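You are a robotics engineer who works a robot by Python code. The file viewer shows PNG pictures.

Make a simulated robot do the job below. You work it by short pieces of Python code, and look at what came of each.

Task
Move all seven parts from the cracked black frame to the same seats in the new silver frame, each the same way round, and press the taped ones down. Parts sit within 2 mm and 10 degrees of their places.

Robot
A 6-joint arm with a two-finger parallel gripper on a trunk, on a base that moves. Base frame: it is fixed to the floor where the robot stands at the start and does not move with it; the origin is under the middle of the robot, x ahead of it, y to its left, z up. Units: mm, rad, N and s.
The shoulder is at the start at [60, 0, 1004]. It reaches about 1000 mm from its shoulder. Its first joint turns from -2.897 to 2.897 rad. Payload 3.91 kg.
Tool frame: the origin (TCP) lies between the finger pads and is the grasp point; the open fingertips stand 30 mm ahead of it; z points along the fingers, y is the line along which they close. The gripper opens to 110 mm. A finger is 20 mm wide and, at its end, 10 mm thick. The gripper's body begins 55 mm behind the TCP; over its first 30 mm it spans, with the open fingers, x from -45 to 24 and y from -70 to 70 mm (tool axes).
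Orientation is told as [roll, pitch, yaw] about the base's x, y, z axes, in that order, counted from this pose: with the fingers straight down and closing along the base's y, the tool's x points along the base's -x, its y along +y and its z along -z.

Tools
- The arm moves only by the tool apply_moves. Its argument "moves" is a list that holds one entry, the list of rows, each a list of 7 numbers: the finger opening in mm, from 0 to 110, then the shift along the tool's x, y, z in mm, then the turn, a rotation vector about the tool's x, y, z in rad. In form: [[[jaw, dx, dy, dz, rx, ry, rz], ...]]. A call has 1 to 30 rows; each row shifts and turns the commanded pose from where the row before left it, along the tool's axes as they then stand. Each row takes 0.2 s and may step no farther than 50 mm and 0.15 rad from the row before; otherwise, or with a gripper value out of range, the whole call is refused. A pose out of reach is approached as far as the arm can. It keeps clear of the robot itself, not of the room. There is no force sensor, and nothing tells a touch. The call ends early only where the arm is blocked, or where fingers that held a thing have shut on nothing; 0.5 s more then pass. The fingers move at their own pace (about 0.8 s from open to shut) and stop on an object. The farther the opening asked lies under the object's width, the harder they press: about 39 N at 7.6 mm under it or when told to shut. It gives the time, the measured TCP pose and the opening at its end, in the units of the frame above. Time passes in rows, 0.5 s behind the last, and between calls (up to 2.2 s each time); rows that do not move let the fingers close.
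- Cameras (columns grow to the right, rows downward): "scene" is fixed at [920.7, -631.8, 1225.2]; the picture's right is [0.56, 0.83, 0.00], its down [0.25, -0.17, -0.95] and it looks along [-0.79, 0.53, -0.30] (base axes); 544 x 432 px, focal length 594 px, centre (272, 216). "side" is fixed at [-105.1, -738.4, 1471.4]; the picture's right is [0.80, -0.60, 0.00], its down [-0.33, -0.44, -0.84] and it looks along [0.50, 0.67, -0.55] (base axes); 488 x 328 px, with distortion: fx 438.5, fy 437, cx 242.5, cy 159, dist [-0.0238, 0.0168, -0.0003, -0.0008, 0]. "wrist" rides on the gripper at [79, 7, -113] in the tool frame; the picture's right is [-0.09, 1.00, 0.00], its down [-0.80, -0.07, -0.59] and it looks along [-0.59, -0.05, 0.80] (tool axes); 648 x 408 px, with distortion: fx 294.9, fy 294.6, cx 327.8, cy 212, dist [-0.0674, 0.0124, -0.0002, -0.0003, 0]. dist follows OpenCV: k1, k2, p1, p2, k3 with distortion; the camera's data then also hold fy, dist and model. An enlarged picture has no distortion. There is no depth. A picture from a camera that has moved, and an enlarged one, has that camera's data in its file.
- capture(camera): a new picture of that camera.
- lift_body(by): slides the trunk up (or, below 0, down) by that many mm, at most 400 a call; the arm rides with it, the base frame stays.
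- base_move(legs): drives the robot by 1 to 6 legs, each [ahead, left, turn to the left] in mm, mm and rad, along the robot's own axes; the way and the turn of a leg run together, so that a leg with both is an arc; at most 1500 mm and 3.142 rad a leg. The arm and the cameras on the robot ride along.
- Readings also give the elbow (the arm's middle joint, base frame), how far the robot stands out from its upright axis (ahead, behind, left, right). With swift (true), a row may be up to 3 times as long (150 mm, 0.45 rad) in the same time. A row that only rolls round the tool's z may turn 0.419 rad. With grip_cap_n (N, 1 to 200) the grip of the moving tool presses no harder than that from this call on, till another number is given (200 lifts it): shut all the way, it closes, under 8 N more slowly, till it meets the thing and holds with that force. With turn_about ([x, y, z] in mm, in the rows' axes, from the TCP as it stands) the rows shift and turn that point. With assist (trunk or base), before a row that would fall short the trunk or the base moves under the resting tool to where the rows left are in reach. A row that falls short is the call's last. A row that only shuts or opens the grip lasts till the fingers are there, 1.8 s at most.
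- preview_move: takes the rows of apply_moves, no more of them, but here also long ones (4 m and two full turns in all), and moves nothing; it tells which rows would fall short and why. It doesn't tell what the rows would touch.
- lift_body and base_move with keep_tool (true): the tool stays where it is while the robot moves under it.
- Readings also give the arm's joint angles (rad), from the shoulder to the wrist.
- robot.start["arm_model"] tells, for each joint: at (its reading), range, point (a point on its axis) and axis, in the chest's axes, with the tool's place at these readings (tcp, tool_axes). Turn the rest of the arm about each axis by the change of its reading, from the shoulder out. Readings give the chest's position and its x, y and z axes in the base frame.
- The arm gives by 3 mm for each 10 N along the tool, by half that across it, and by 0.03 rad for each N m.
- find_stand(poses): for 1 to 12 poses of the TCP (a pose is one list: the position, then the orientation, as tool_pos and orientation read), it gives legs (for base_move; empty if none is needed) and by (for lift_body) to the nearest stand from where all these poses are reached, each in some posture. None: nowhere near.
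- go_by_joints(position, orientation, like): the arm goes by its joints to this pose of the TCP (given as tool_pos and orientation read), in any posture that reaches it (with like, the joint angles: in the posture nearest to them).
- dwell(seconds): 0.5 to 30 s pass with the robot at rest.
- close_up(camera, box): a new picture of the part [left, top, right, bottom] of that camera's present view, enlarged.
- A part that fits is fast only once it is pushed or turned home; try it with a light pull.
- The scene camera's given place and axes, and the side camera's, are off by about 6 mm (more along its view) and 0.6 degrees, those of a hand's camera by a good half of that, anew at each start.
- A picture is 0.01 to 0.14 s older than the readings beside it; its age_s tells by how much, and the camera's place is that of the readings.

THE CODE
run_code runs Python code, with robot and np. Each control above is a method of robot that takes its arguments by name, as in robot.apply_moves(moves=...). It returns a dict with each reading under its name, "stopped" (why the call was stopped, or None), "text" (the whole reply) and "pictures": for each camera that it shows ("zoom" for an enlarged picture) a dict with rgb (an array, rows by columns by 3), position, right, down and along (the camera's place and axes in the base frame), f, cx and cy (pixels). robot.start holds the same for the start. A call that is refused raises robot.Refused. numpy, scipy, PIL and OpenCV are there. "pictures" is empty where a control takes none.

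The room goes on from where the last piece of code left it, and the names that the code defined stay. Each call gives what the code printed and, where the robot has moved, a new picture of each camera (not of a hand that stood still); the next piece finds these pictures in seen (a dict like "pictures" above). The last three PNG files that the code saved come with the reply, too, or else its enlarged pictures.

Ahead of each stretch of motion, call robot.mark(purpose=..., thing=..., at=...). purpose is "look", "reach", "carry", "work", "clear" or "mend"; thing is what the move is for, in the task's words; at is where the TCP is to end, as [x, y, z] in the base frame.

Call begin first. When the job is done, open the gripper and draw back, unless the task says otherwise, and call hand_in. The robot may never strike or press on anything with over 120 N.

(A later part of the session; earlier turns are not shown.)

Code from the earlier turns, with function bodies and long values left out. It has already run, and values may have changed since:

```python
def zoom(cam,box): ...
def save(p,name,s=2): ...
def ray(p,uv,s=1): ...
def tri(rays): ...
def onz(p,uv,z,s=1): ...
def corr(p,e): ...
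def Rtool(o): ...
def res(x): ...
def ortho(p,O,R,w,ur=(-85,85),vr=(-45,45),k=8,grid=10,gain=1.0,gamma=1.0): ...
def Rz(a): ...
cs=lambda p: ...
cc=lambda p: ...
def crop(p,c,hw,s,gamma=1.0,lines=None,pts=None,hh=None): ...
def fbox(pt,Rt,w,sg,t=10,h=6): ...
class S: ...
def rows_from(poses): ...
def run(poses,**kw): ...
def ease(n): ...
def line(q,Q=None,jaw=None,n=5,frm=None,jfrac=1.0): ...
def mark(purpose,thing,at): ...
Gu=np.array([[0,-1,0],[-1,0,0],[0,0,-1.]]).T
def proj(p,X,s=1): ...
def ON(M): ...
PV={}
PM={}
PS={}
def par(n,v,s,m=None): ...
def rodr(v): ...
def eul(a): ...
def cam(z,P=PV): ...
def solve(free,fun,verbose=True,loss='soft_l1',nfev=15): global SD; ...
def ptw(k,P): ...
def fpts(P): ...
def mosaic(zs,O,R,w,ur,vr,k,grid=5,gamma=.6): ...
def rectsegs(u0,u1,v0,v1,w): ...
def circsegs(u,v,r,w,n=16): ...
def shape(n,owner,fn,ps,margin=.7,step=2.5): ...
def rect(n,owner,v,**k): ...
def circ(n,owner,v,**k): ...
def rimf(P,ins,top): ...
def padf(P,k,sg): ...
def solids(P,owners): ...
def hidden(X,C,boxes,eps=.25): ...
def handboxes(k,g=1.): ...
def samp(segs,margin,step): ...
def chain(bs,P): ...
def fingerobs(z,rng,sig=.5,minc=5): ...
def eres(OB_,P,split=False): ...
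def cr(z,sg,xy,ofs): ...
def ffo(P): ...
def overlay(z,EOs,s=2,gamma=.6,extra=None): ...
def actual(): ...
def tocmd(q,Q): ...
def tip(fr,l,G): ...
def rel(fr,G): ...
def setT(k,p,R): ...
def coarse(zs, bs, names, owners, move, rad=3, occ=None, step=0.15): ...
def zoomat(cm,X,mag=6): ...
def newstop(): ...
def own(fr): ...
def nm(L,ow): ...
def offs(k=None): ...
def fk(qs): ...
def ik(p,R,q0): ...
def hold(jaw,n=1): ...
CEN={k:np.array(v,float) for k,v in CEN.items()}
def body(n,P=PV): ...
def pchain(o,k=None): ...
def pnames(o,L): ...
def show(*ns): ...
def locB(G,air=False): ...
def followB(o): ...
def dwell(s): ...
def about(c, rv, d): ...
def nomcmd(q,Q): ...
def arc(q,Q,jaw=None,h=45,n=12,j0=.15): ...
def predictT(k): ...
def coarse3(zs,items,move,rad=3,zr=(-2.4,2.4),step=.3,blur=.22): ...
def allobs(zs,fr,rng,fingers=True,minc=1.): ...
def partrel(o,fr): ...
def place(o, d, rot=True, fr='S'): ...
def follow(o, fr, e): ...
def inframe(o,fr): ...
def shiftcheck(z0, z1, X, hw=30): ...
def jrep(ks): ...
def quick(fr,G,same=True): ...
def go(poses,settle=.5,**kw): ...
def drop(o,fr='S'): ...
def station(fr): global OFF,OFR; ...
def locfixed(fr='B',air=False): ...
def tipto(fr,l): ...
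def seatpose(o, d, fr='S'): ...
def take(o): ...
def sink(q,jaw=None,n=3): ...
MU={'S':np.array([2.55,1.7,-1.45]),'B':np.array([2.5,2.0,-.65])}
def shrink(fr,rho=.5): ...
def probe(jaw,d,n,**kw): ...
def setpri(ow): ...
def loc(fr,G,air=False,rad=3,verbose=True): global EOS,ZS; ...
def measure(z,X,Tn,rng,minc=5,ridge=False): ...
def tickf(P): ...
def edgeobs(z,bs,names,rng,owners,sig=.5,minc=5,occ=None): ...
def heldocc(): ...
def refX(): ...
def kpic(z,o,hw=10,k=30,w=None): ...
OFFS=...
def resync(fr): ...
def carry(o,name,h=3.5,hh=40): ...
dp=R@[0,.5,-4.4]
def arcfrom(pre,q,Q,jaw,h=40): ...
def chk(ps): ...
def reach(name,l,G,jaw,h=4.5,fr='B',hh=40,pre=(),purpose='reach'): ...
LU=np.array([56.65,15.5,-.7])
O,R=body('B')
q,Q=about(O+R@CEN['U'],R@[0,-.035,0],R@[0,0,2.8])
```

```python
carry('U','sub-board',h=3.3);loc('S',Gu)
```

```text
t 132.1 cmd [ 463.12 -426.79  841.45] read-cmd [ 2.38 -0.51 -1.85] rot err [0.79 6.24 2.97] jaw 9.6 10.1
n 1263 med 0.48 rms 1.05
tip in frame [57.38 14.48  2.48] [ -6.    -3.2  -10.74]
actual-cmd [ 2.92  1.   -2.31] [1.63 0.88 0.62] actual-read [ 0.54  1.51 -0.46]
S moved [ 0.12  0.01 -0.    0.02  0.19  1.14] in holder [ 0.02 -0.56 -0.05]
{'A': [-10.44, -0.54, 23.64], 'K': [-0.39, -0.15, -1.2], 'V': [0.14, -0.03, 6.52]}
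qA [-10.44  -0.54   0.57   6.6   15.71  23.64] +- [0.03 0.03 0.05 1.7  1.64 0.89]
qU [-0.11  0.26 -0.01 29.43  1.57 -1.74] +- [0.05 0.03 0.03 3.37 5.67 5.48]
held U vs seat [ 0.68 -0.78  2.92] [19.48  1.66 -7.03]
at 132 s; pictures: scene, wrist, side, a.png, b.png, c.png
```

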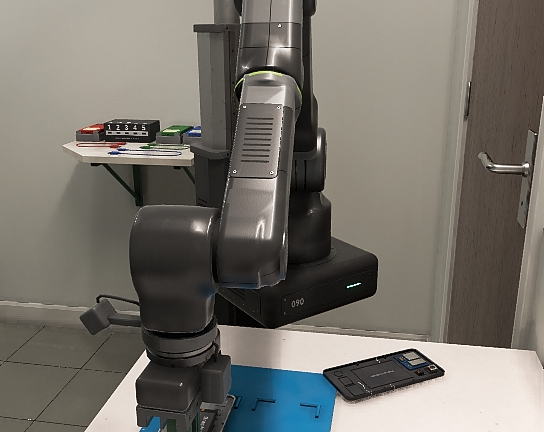

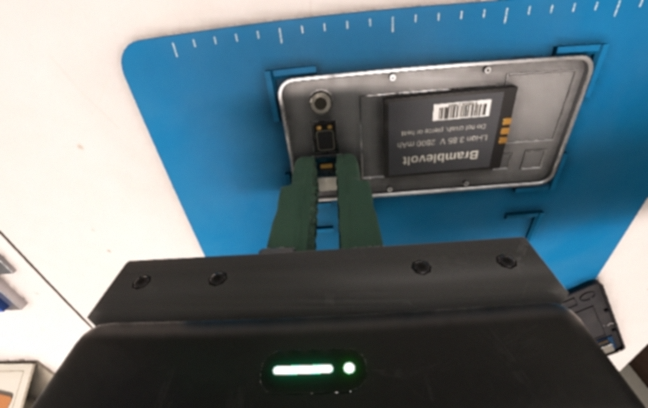

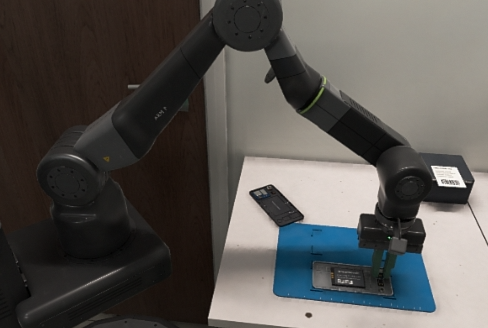

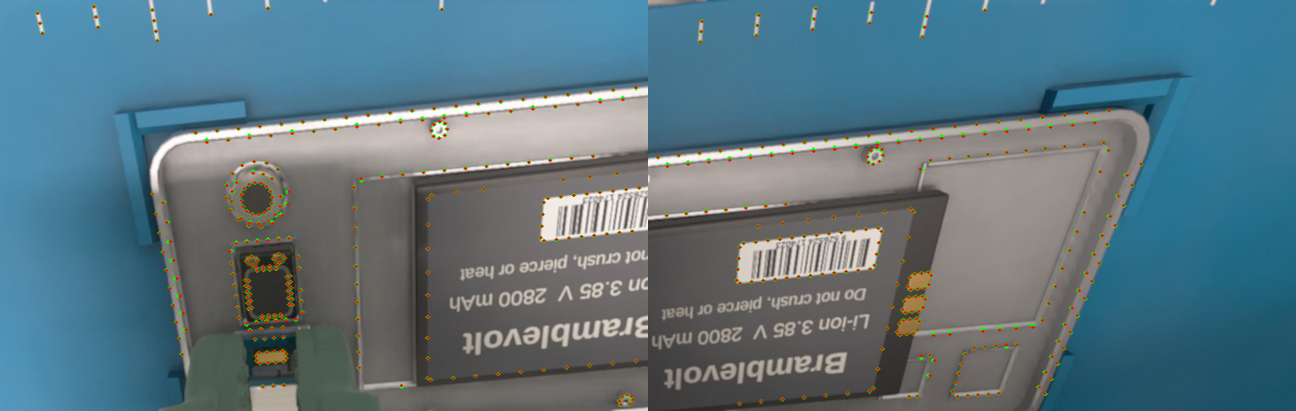

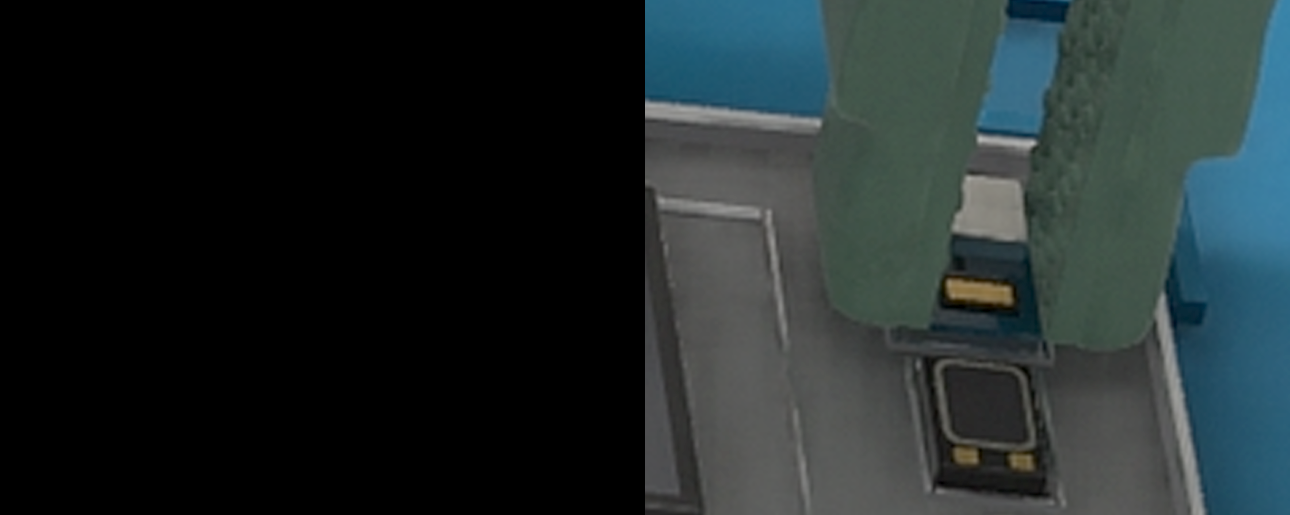

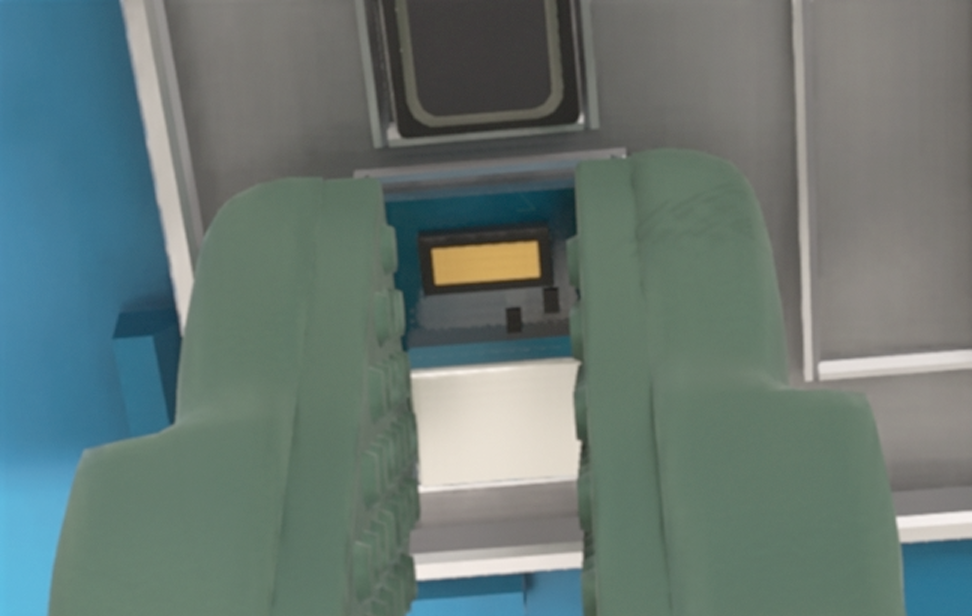

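```python
PV['qU']=np.array([-.12,.07,0,.005,0,.001]);PM['qU']=PV['qU'].copy();PS['qU']=np.array([.1,.05,.05,.003,.003,.005])
MU['S']=np.array([2.75,1.75,-1.75])
q,Q=place('U',[-.05,0,0.],rot=False)
go(sink(q+shrink('S',.45),None,3));loc('S',Gu,rad=1.8)
```

```text
t 133.3 cmd [ 463.39 -426.02  838.21] read-cmd [ 3.01  0.62 -0.21] rot err [-0.62  7.67  2.96] jaw 9.6 10.1
n 1241 med 0.48 rms 0.99
tip in frame [57.31 16.35  0.51] [ -7.41  -2.58 -10.84]
actual-cmd [ 3.89  1.55 -1.05] [1.25 2.43 1.09] actual-read [ 0.87  0.93 -0.84]
S moved [-0.11 -0.08  0.    0.05  0.2   0.57] in holder [ 0.   -0.69 -0.05]
{'A': [-10.42, -0.58, 23.12], 'K': [-0.39, -0.19, -1.23], 'V': [0.13, -0.07, 5.89]}
qA [-10.42  -0.58   0.58   4.29  16.3   23.12] +- [0.03 0.03 0.05 1.63 1.58 0.89]
qU [-0.13  0.09 -0.03  4.04  0.27  0.09] +- [0.03 0.03 0.04 2.07 2.91 3.77]
held U vs seat [0.6  0.92 0.92] [-7.32  1.08 -5.28]
at 133 s; pictures: scene, wrist, side, a.png, b.png, c.png
```

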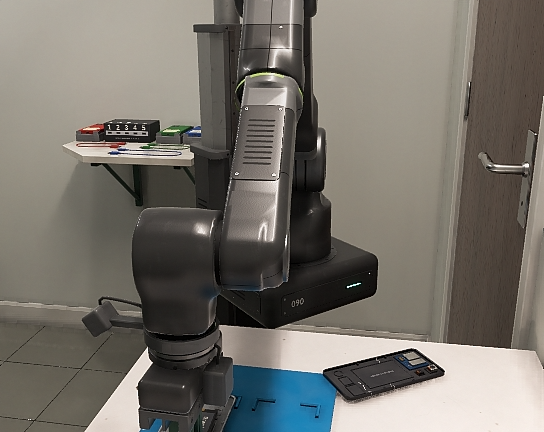

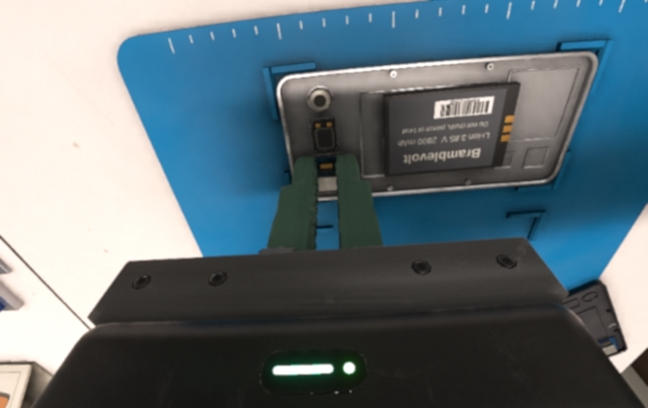

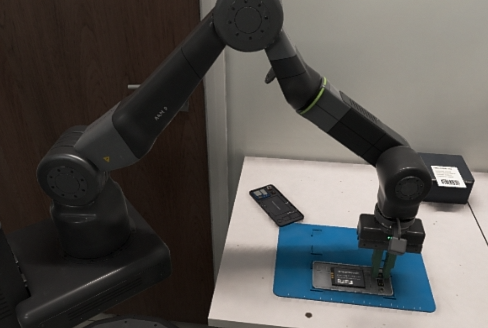

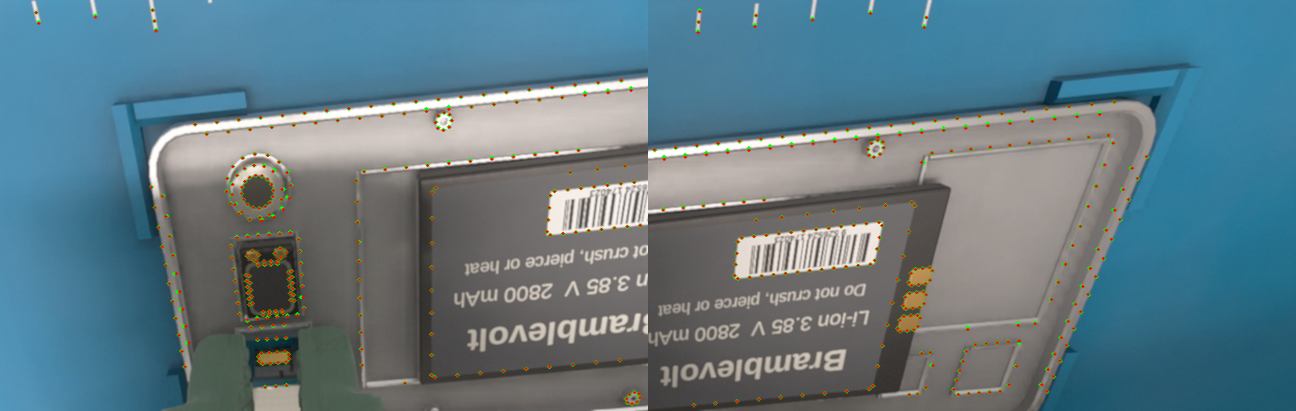

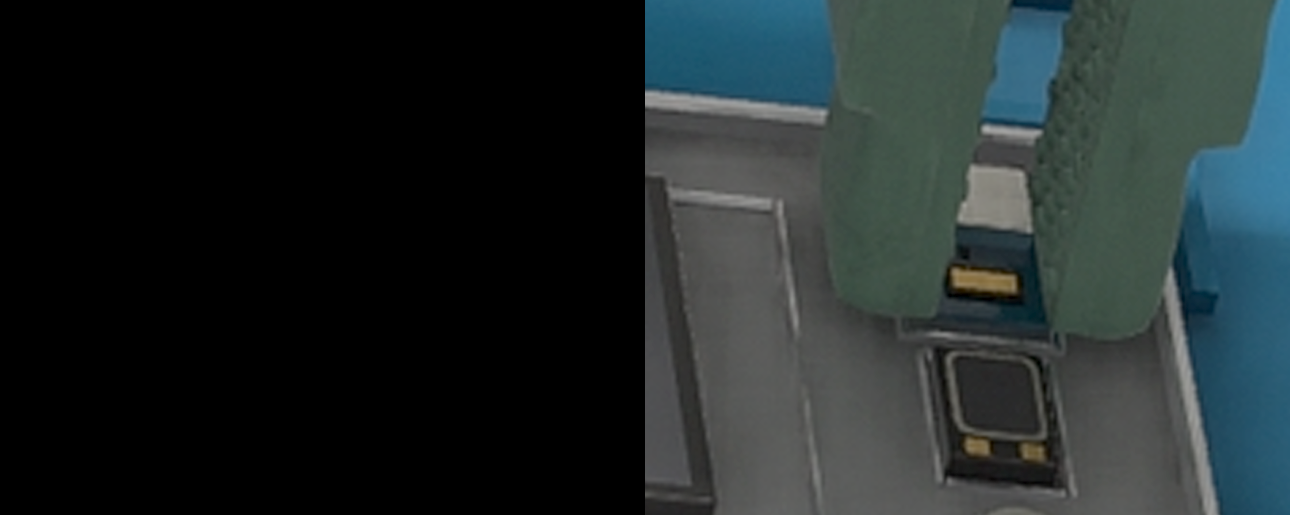

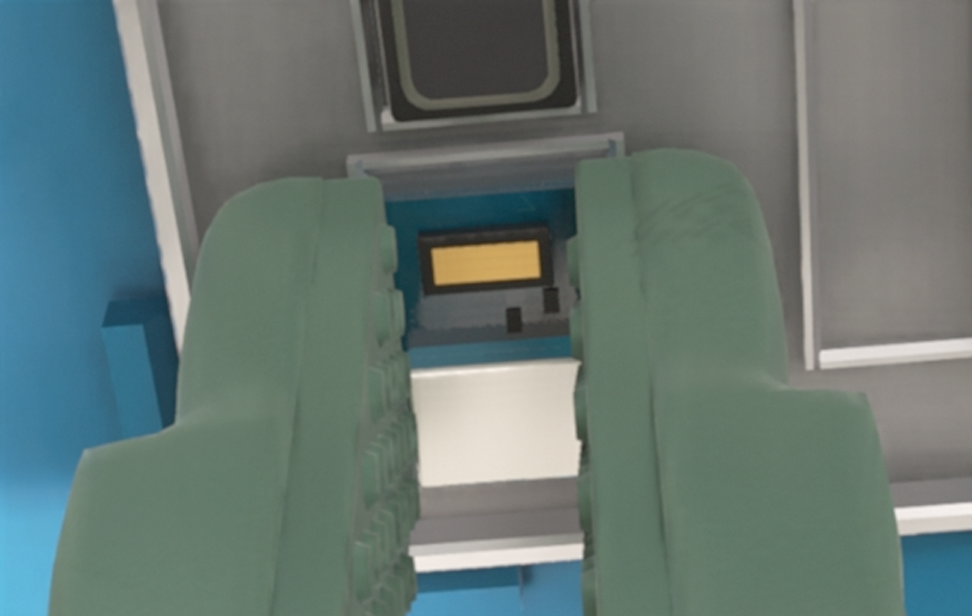

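```python
MU['S']=np.array([3.1,1.7,-1.75])
q,Q=place('U',[-.05,0,-.1],rot=False);q=q+shrink('S',.45)
go([(np.r_[q[:2],S.p[2]],S.R,S.jaw),(q,S.R,S.jaw)]);loc('S',Gu,rad=1.8)
```

```text
t 134.3 cmd [ 462.71 -426.29  837.58] read-cmd [ 2.19  0.29 -0.28] rot err [0.79 6.24 2.97] jaw 9.6 10.1
n 1243 med 0.46 rms 0.97
tip in frame [56.69 15.9  -0.  ] [ -5.78  -3.48 -11.05]
actual-cmd [ 3.79  1.96 -0.93] [1.9  0.71 0.83] actual-read [ 1.6   1.66 -0.66]
S moved [ 0.04  0.03 -0.    0.04  0.15 -0.05] in holder [ 0.   -0.64 -0.05]
{'A': [-10.43, -0.57, 23.42], 'K': [-0.39, -0.19, -1.05], 'V': [0.13, -0.04, 5.94]}
qA [-10.43  -0.57   0.57   5.23  16.84  23.42] +- [0.03 0.03 0.05 1.64 1.61 0.9 ]
qU [-0.13  0.05 -0.07  1.33  0.62 -1.56] +- [0.03 0.03 0.04 2.07 2.92 3.78]
held U vs seat [-0.02  0.44  0.38] [-8.39  0.52 -7.14]
at 134 s; pictures: scene, wrist, side, a.png, b.png, c.png
```

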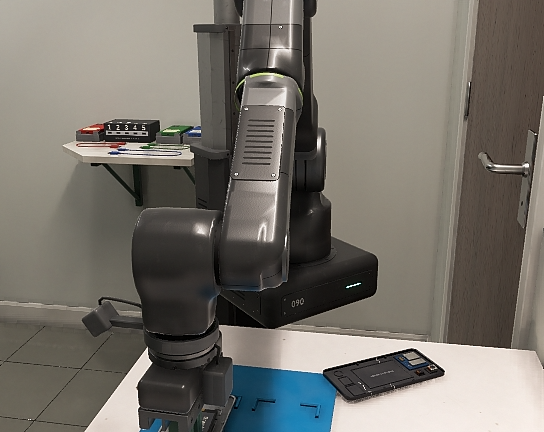

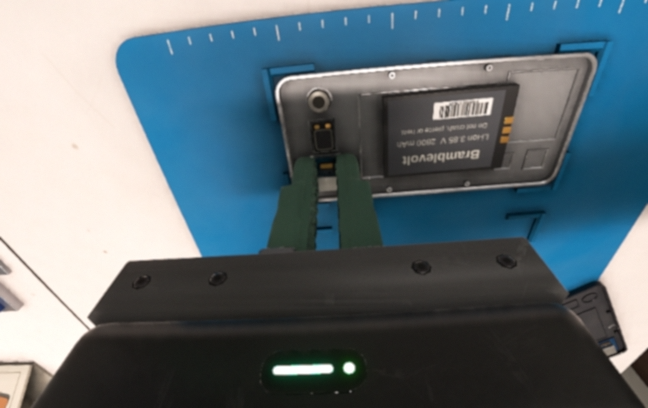

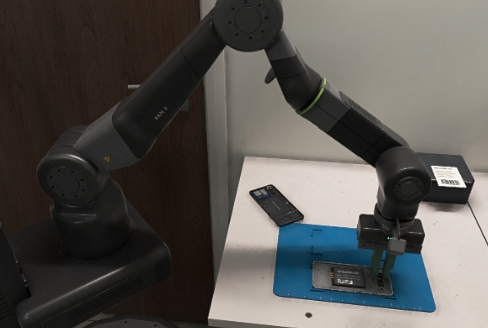

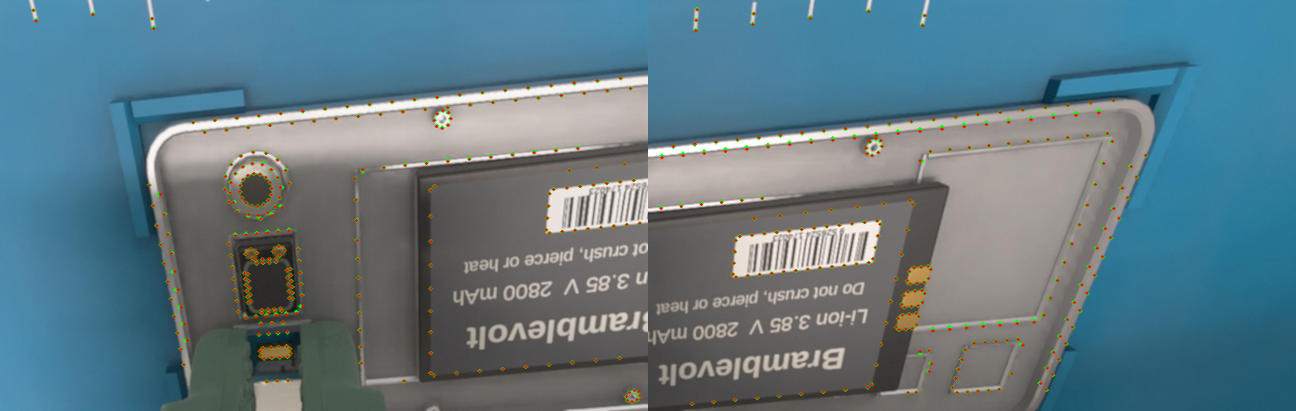

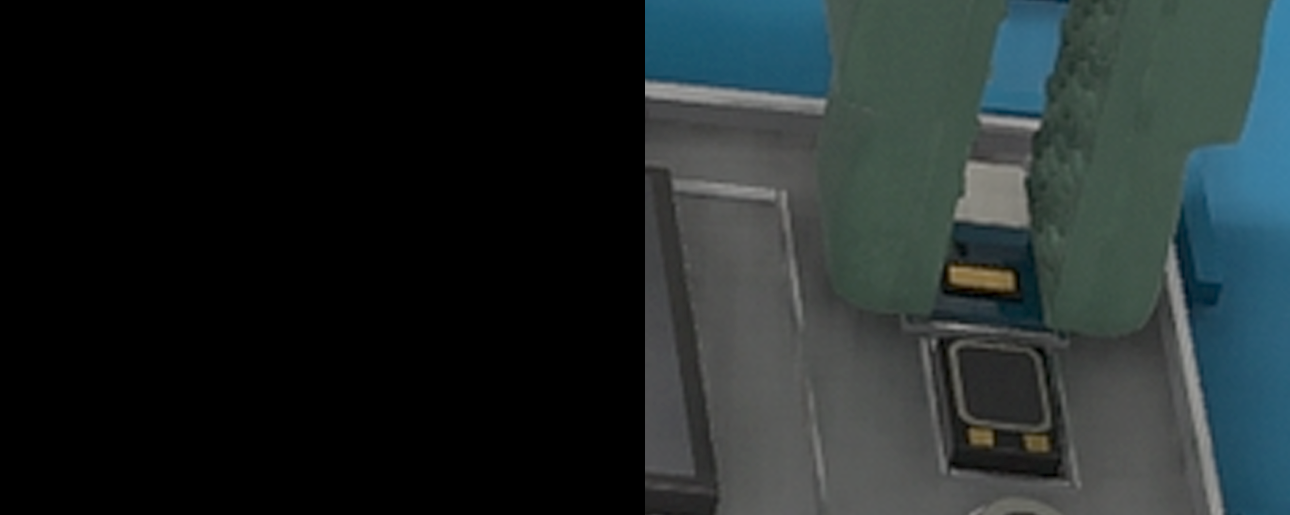

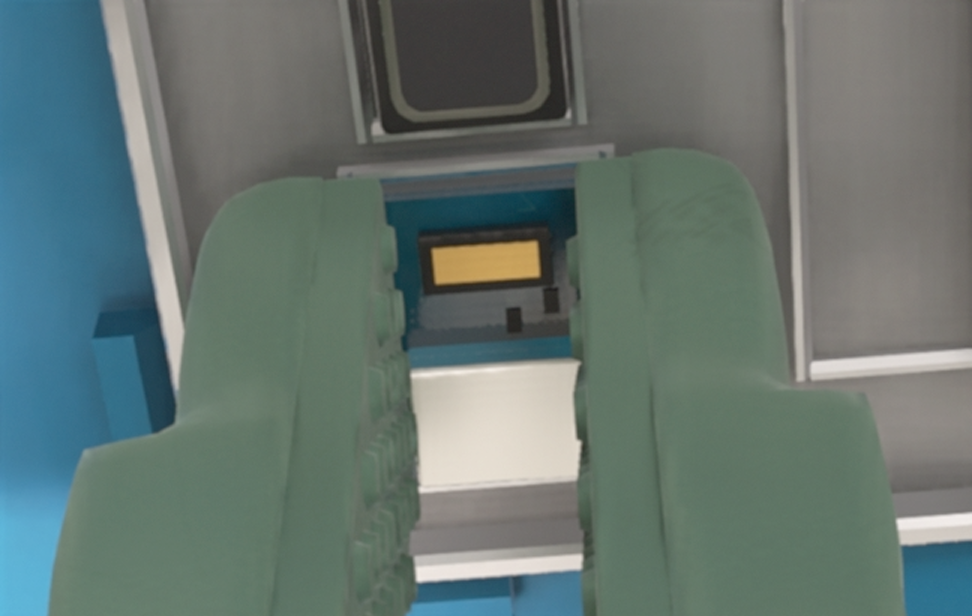

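```python
drop('U');O,R=body('S');MU['S']=np.array([3.3,1.8,-1.55])
LP=np.array([56.8,20.,1.35]);q=tipto('S',LP+[0,0,3.])
mark('clear','sub-board',tip('S',LP+[0,0,3.],Gu)[0]);j=13.9
go(hold(j,1)+[(S.p+[0,0,1.],S.R,j),(S.p+[0,0,3.]+(q-S.p)*[.3,.3,0],S.R,j),(q,S.R,j),(q,S.R,2)]);loc('S',Gu,rad=1.8)
```

```text
t 136.4 cmd [ 465.68 -423.47  841.93] read-cmd [ 1.42  0.07 -1.93] rot err [0.8  7.66 1.96] jaw 2 0.0
n 1192 med 0.49 rms 1.02
tip in frame [57.21 18.61  3.39] [ -5.3   -2.07 -11.26]
actual-cmd [ 3.21  0.67 -1.9 ] [3.36 1.47 0.52] actual-read [1.79 0.6  0.03]
S moved [ 0.09  0.03  0.    0.02  0.16 -0.11] in holder [ 0.04 -0.55 -0.05]
{'U': [-0.05, 0.27, -9.3], 'A': [-10.47, -0.58, 23.32], 'K': [-0.4, -0.15, -1.27], 'V': [0.08, -0.04, 5.93]}
qA [-10.47  -0.58   0.6    5.68  15.68  23.32] +- [0.03 0.03 0.05 1.75 1.65 0.92]
at 136 s; pictures: scene, wrist, side, a.png, b.png, c.png
```

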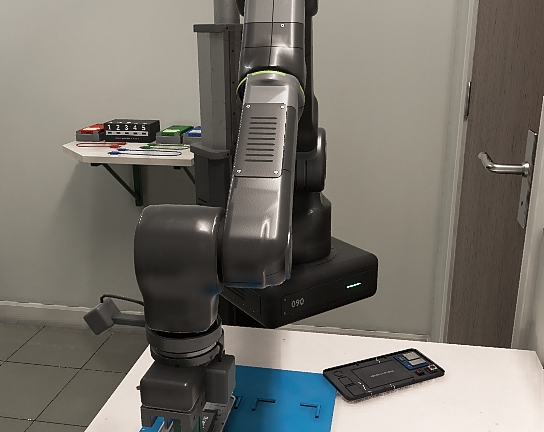

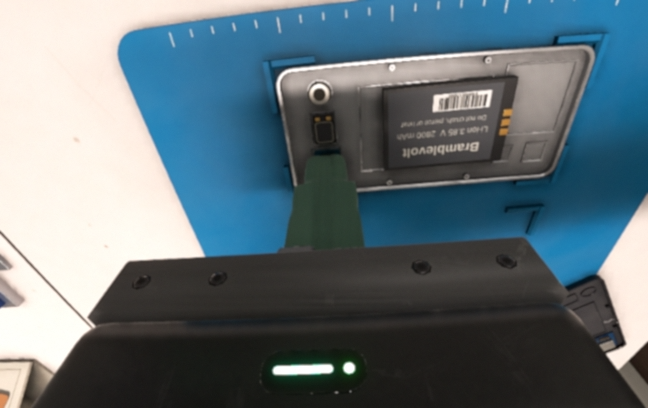

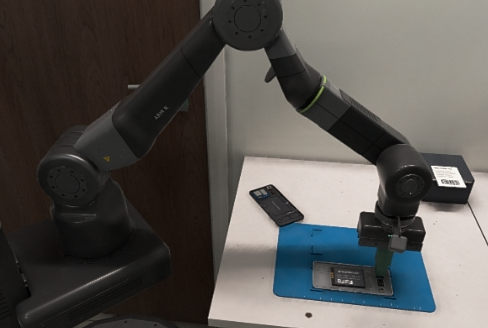

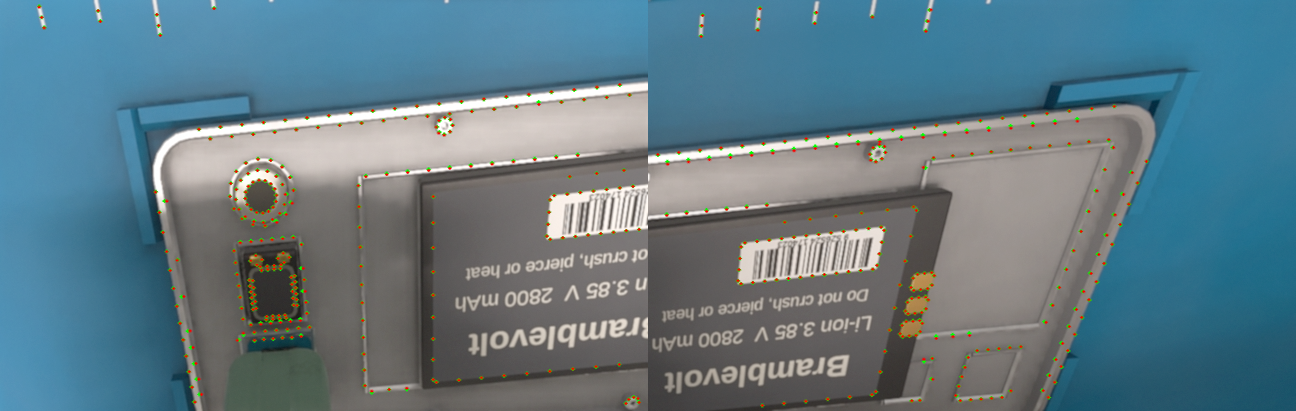

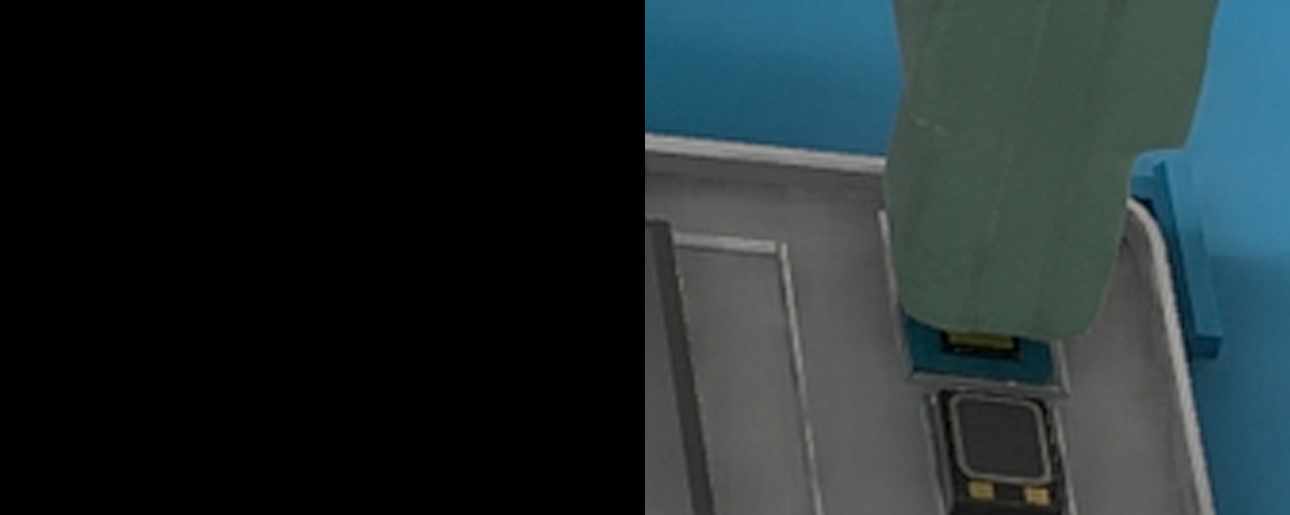

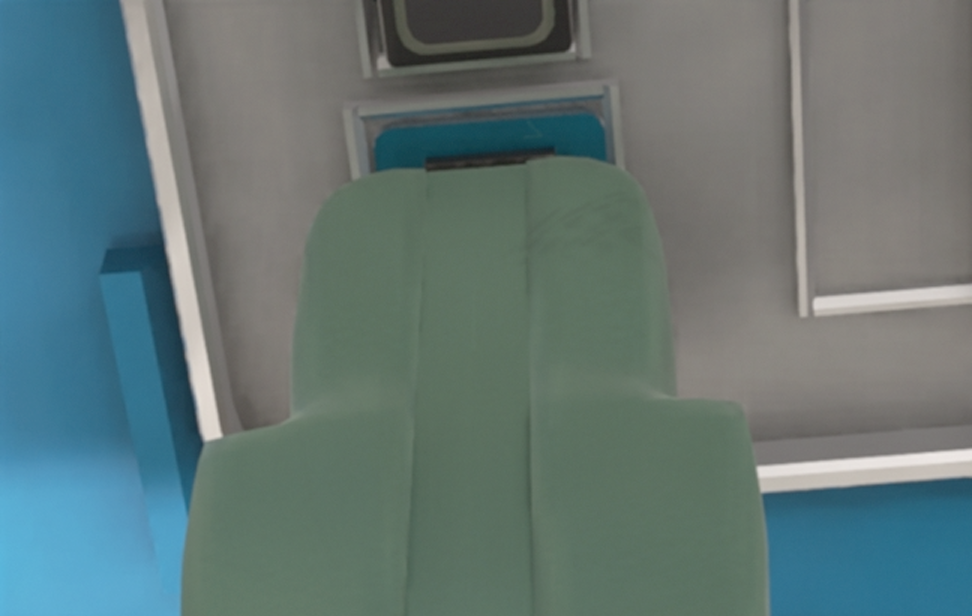

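```python
MU['S']=np.array([3.3,1.6,-1.6])
def press(name,LP,dpl=(0,0,-4.4),t=1.5):
    global dp
    O,R=body('S');p,Q=actual();mark('work',name,O+R@np.array(LP)-30*Q[:,2])
    qc=tipto('S',LP)+shrink('S',.3);dp=R@np.array(dpl,float)
    return go([((S.p*[0,0,1]+qc*[2,2,1])/2,S.R,S.jaw),(qc,S.R,S.jaw)]+[(qc+dp*s,S.R,S.jaw) for s in (.3,.6,.85,1)],settle=t)
press('sub-board',[56.9,19.5,1.2]);loc('S',Gu,rad=1.8)
```

```text
t 139.3 cmd [ 466.02 -423.26  835.13] read-cmd [ 2.78 -0.84  2.27] rot err [1.48 4.11 1.98] jaw 2 0.0
n 1163 med 0.48 rms 0.96
tip in frame [57.   19.59  1.51] [ -3.21  -3.68 -10.97]
actual-cmd [3.14 1.16 3.02] [ 3.83 -1.04  0.73] actual-read [0.37 2.   0.75]
S moved [-0.18 -0.13  0.01  0.03  0.18 -0.08] in holder [ 0.   -0.77 -0.04]
{'U': [-0.08, 0.33, -10.57], 'A': [-10.46, -0.61, 23.43], 'K': [-0.41, -0.14, -1.99], 'V': [0.07, -0.06, 5.86]}
qA [-10.46  -0.61   0.65   5.05  14.87  23.43] +- [0.03 0.03 0.05 1.69 1.63 0.91]
at 139 s; pictures: scene, wrist, side, a.png, b.png, c.png
```

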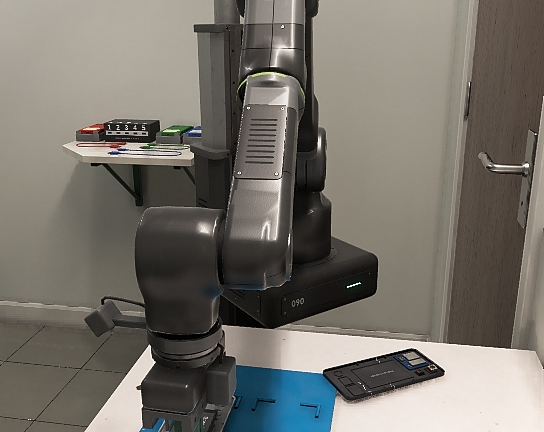

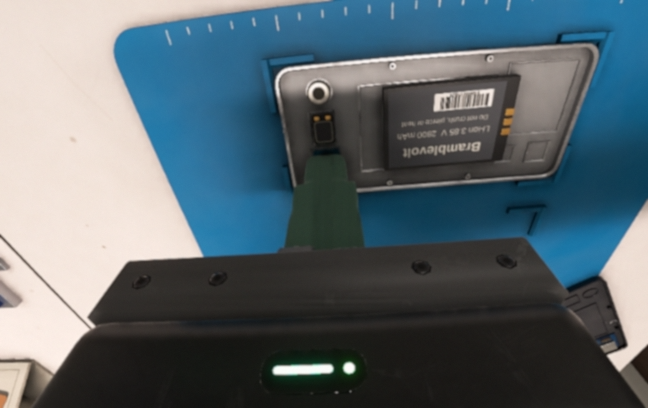

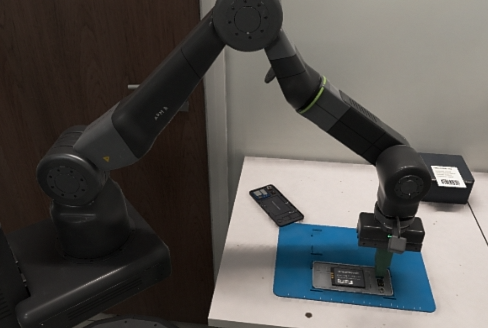

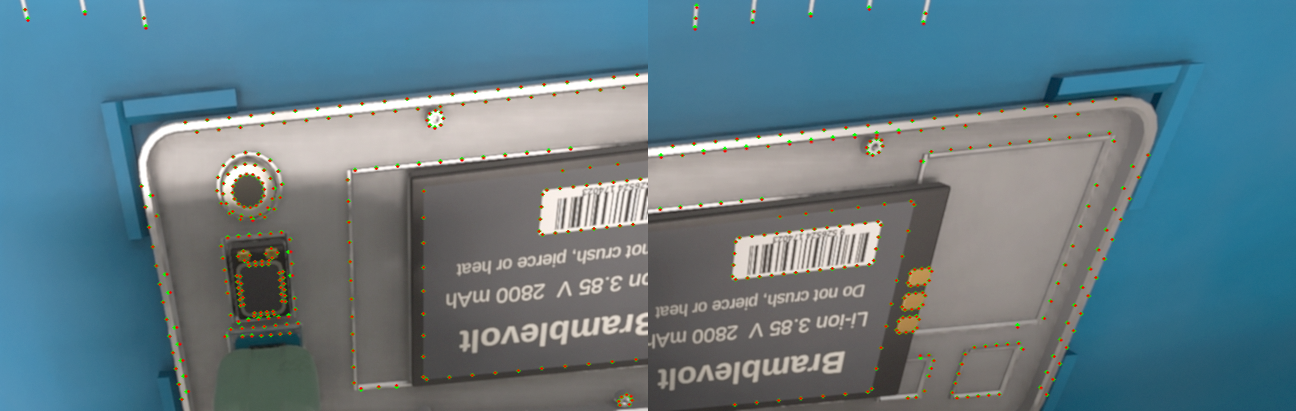

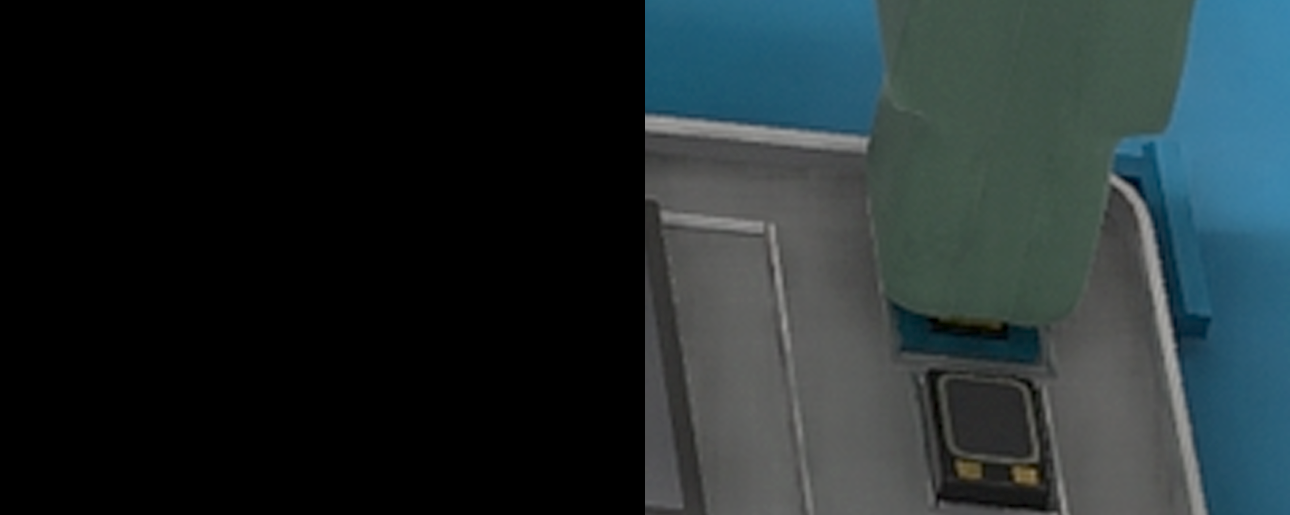

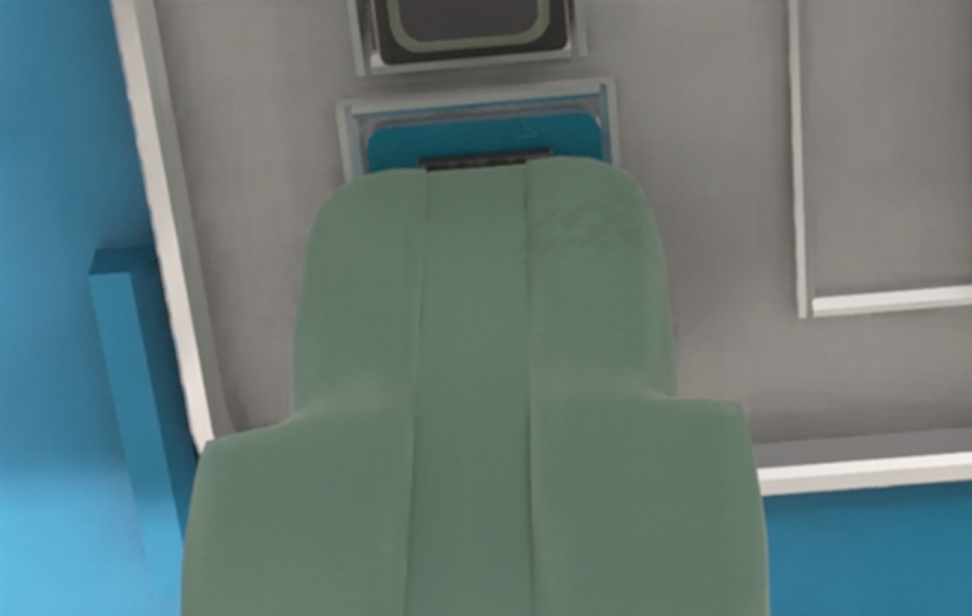

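```python
OFFS['S']=(MU['S'],np.array([.002,.001,.0005]))
GA=rodr([0,0,.0234])@Gu;LA=np.array([-5.55,-.6,.3])
pre=[(S.p-dp*s,S.R,2) for s in (.35,.8,1.35)]
reach('battery',LA,GA,69.5,h=5.,fr='S',pre=pre,hh=9,purpose='mend');loc('S',GA)
```

```text
t 143.0 cmd [ 407.3  -394.04  843.57] read-cmd [ 0.9   0.04 -0.57] rot err [3.05 7.25 1.38] jaw 69.5 69.4
n 1468 med 0.52 rms 1.01
tip in frame [-6.22 -1.97  5.76] [-3.1   5.53 -0.96]
actual-cmd [ 2.14  1.15 -1.14] [ 3.82  7.13 -0.25] actual-read [ 1.25  1.11 -0.57]
S moved [0.1  0.1  0.   0.06 0.09 0.21] in holder [ 0.   -0.63 -0.04]
{'U': [-0.28, -0.09, -5.59], 'A': [-10.51, -0.58, 23.95], 'K': [-0.46, -0.15, -0.55], 'V': [0.03, -0.04, 5.84]}
qA [-10.51  -0.58   0.54  -1.96  21.24  23.95] +- [0.02 0.02 0.03 1.05 1.   0.57]
at 143 s; pictures: scene, wrist, side, a.png, b.png, c.png
```

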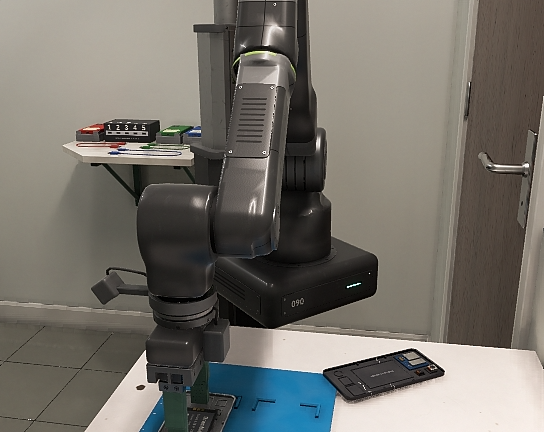

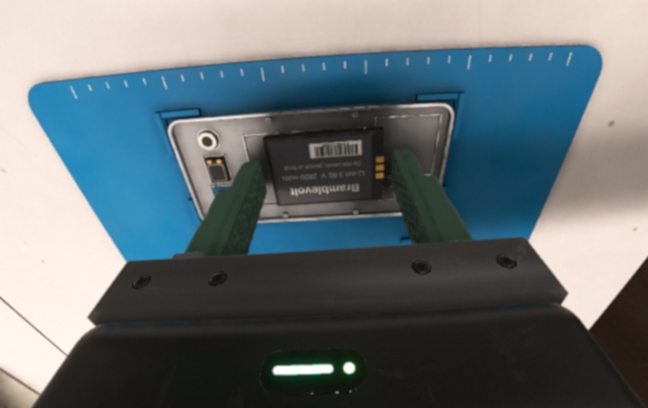

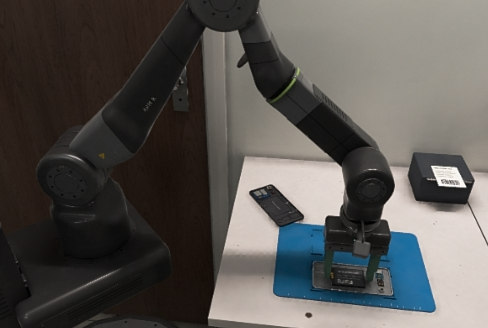

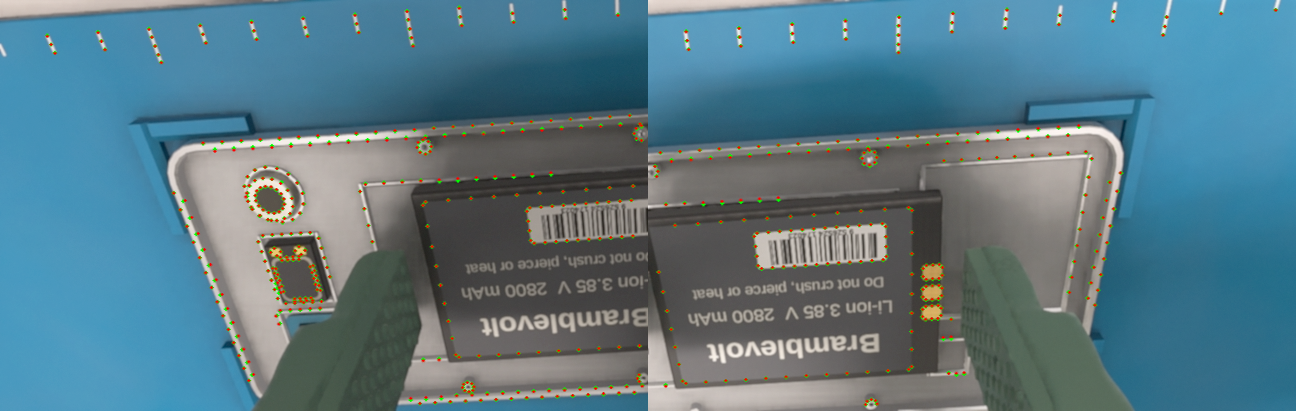

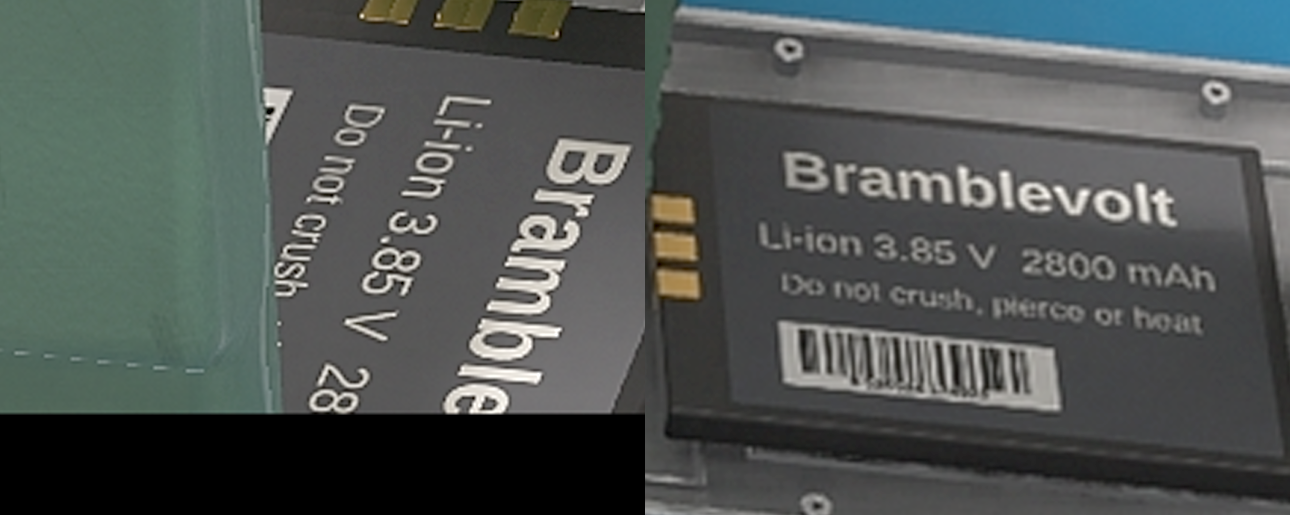

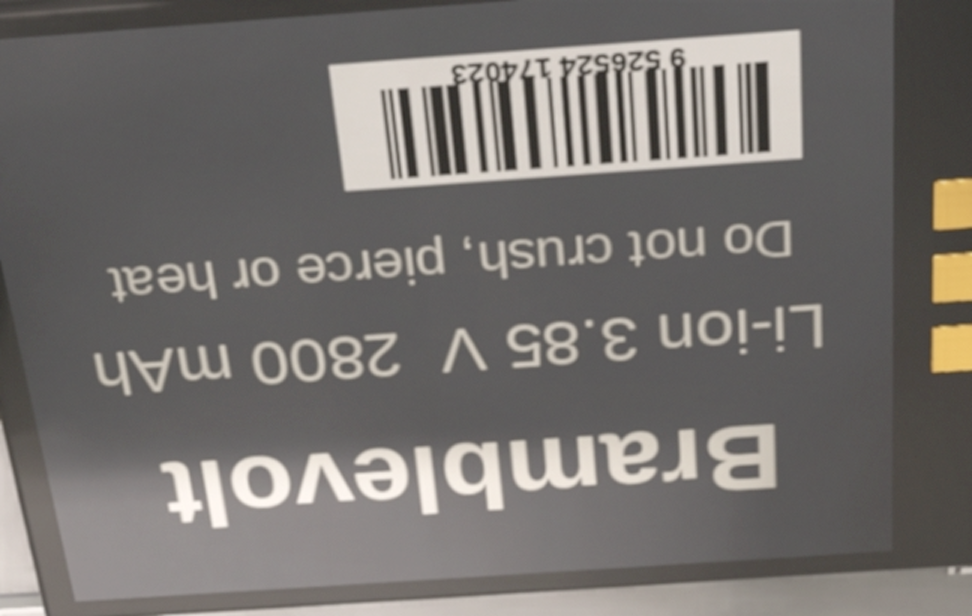

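```python
MU['S']=np.array([2.7,1.6,-1.4]);O,R=body('S');LA=np.array([-5.6,-.6,0.])
p,Q=actual();c=p+30*Q[:,2];q,Q=about(c,R@[0,.012,0],O+R@LA-c)
go(line(q+shrink('S',.5),Q,None,3));loc('S',GA,rad=1.8)
```

```text
t 144.4 cmd [ 408.68 -393.98  837.94] read-cmd [ 1.32 -0.12 -0.84] rot err [0.75 6.68 1.37] jaw 69.5 69.4
n 1372 med 0.51 rms 1.05
tip in frame [-5.45 -0.26 -0.22] [-3.8  15.72 -0.64]
actual-cmd [ 2.75  1.56 -1.49] [2.11 6.32 0.1 ] actual-read [ 1.43  1.68 -0.65]
S moved [ 0.01 -0.01  0.    0.06  0.04  0.01] in holder [ 0.01 -0.64 -0.04]
{'U': [-0.25, -0.23, -8.75], 'A': [-10.5, -0.56, 23.9], 'K': [-0.47, -0.14, 0.24], 'V': [0.04, -0.03, 5.74]}
qA [-10.5   -0.56   0.53  -0.22  20.77  23.9 ] +- [0.02 0.02 0.03 1.16 1.11 0.6 ]
at 144 s; pictures: scene, wrist, side, a.png, b.png, c.png
```

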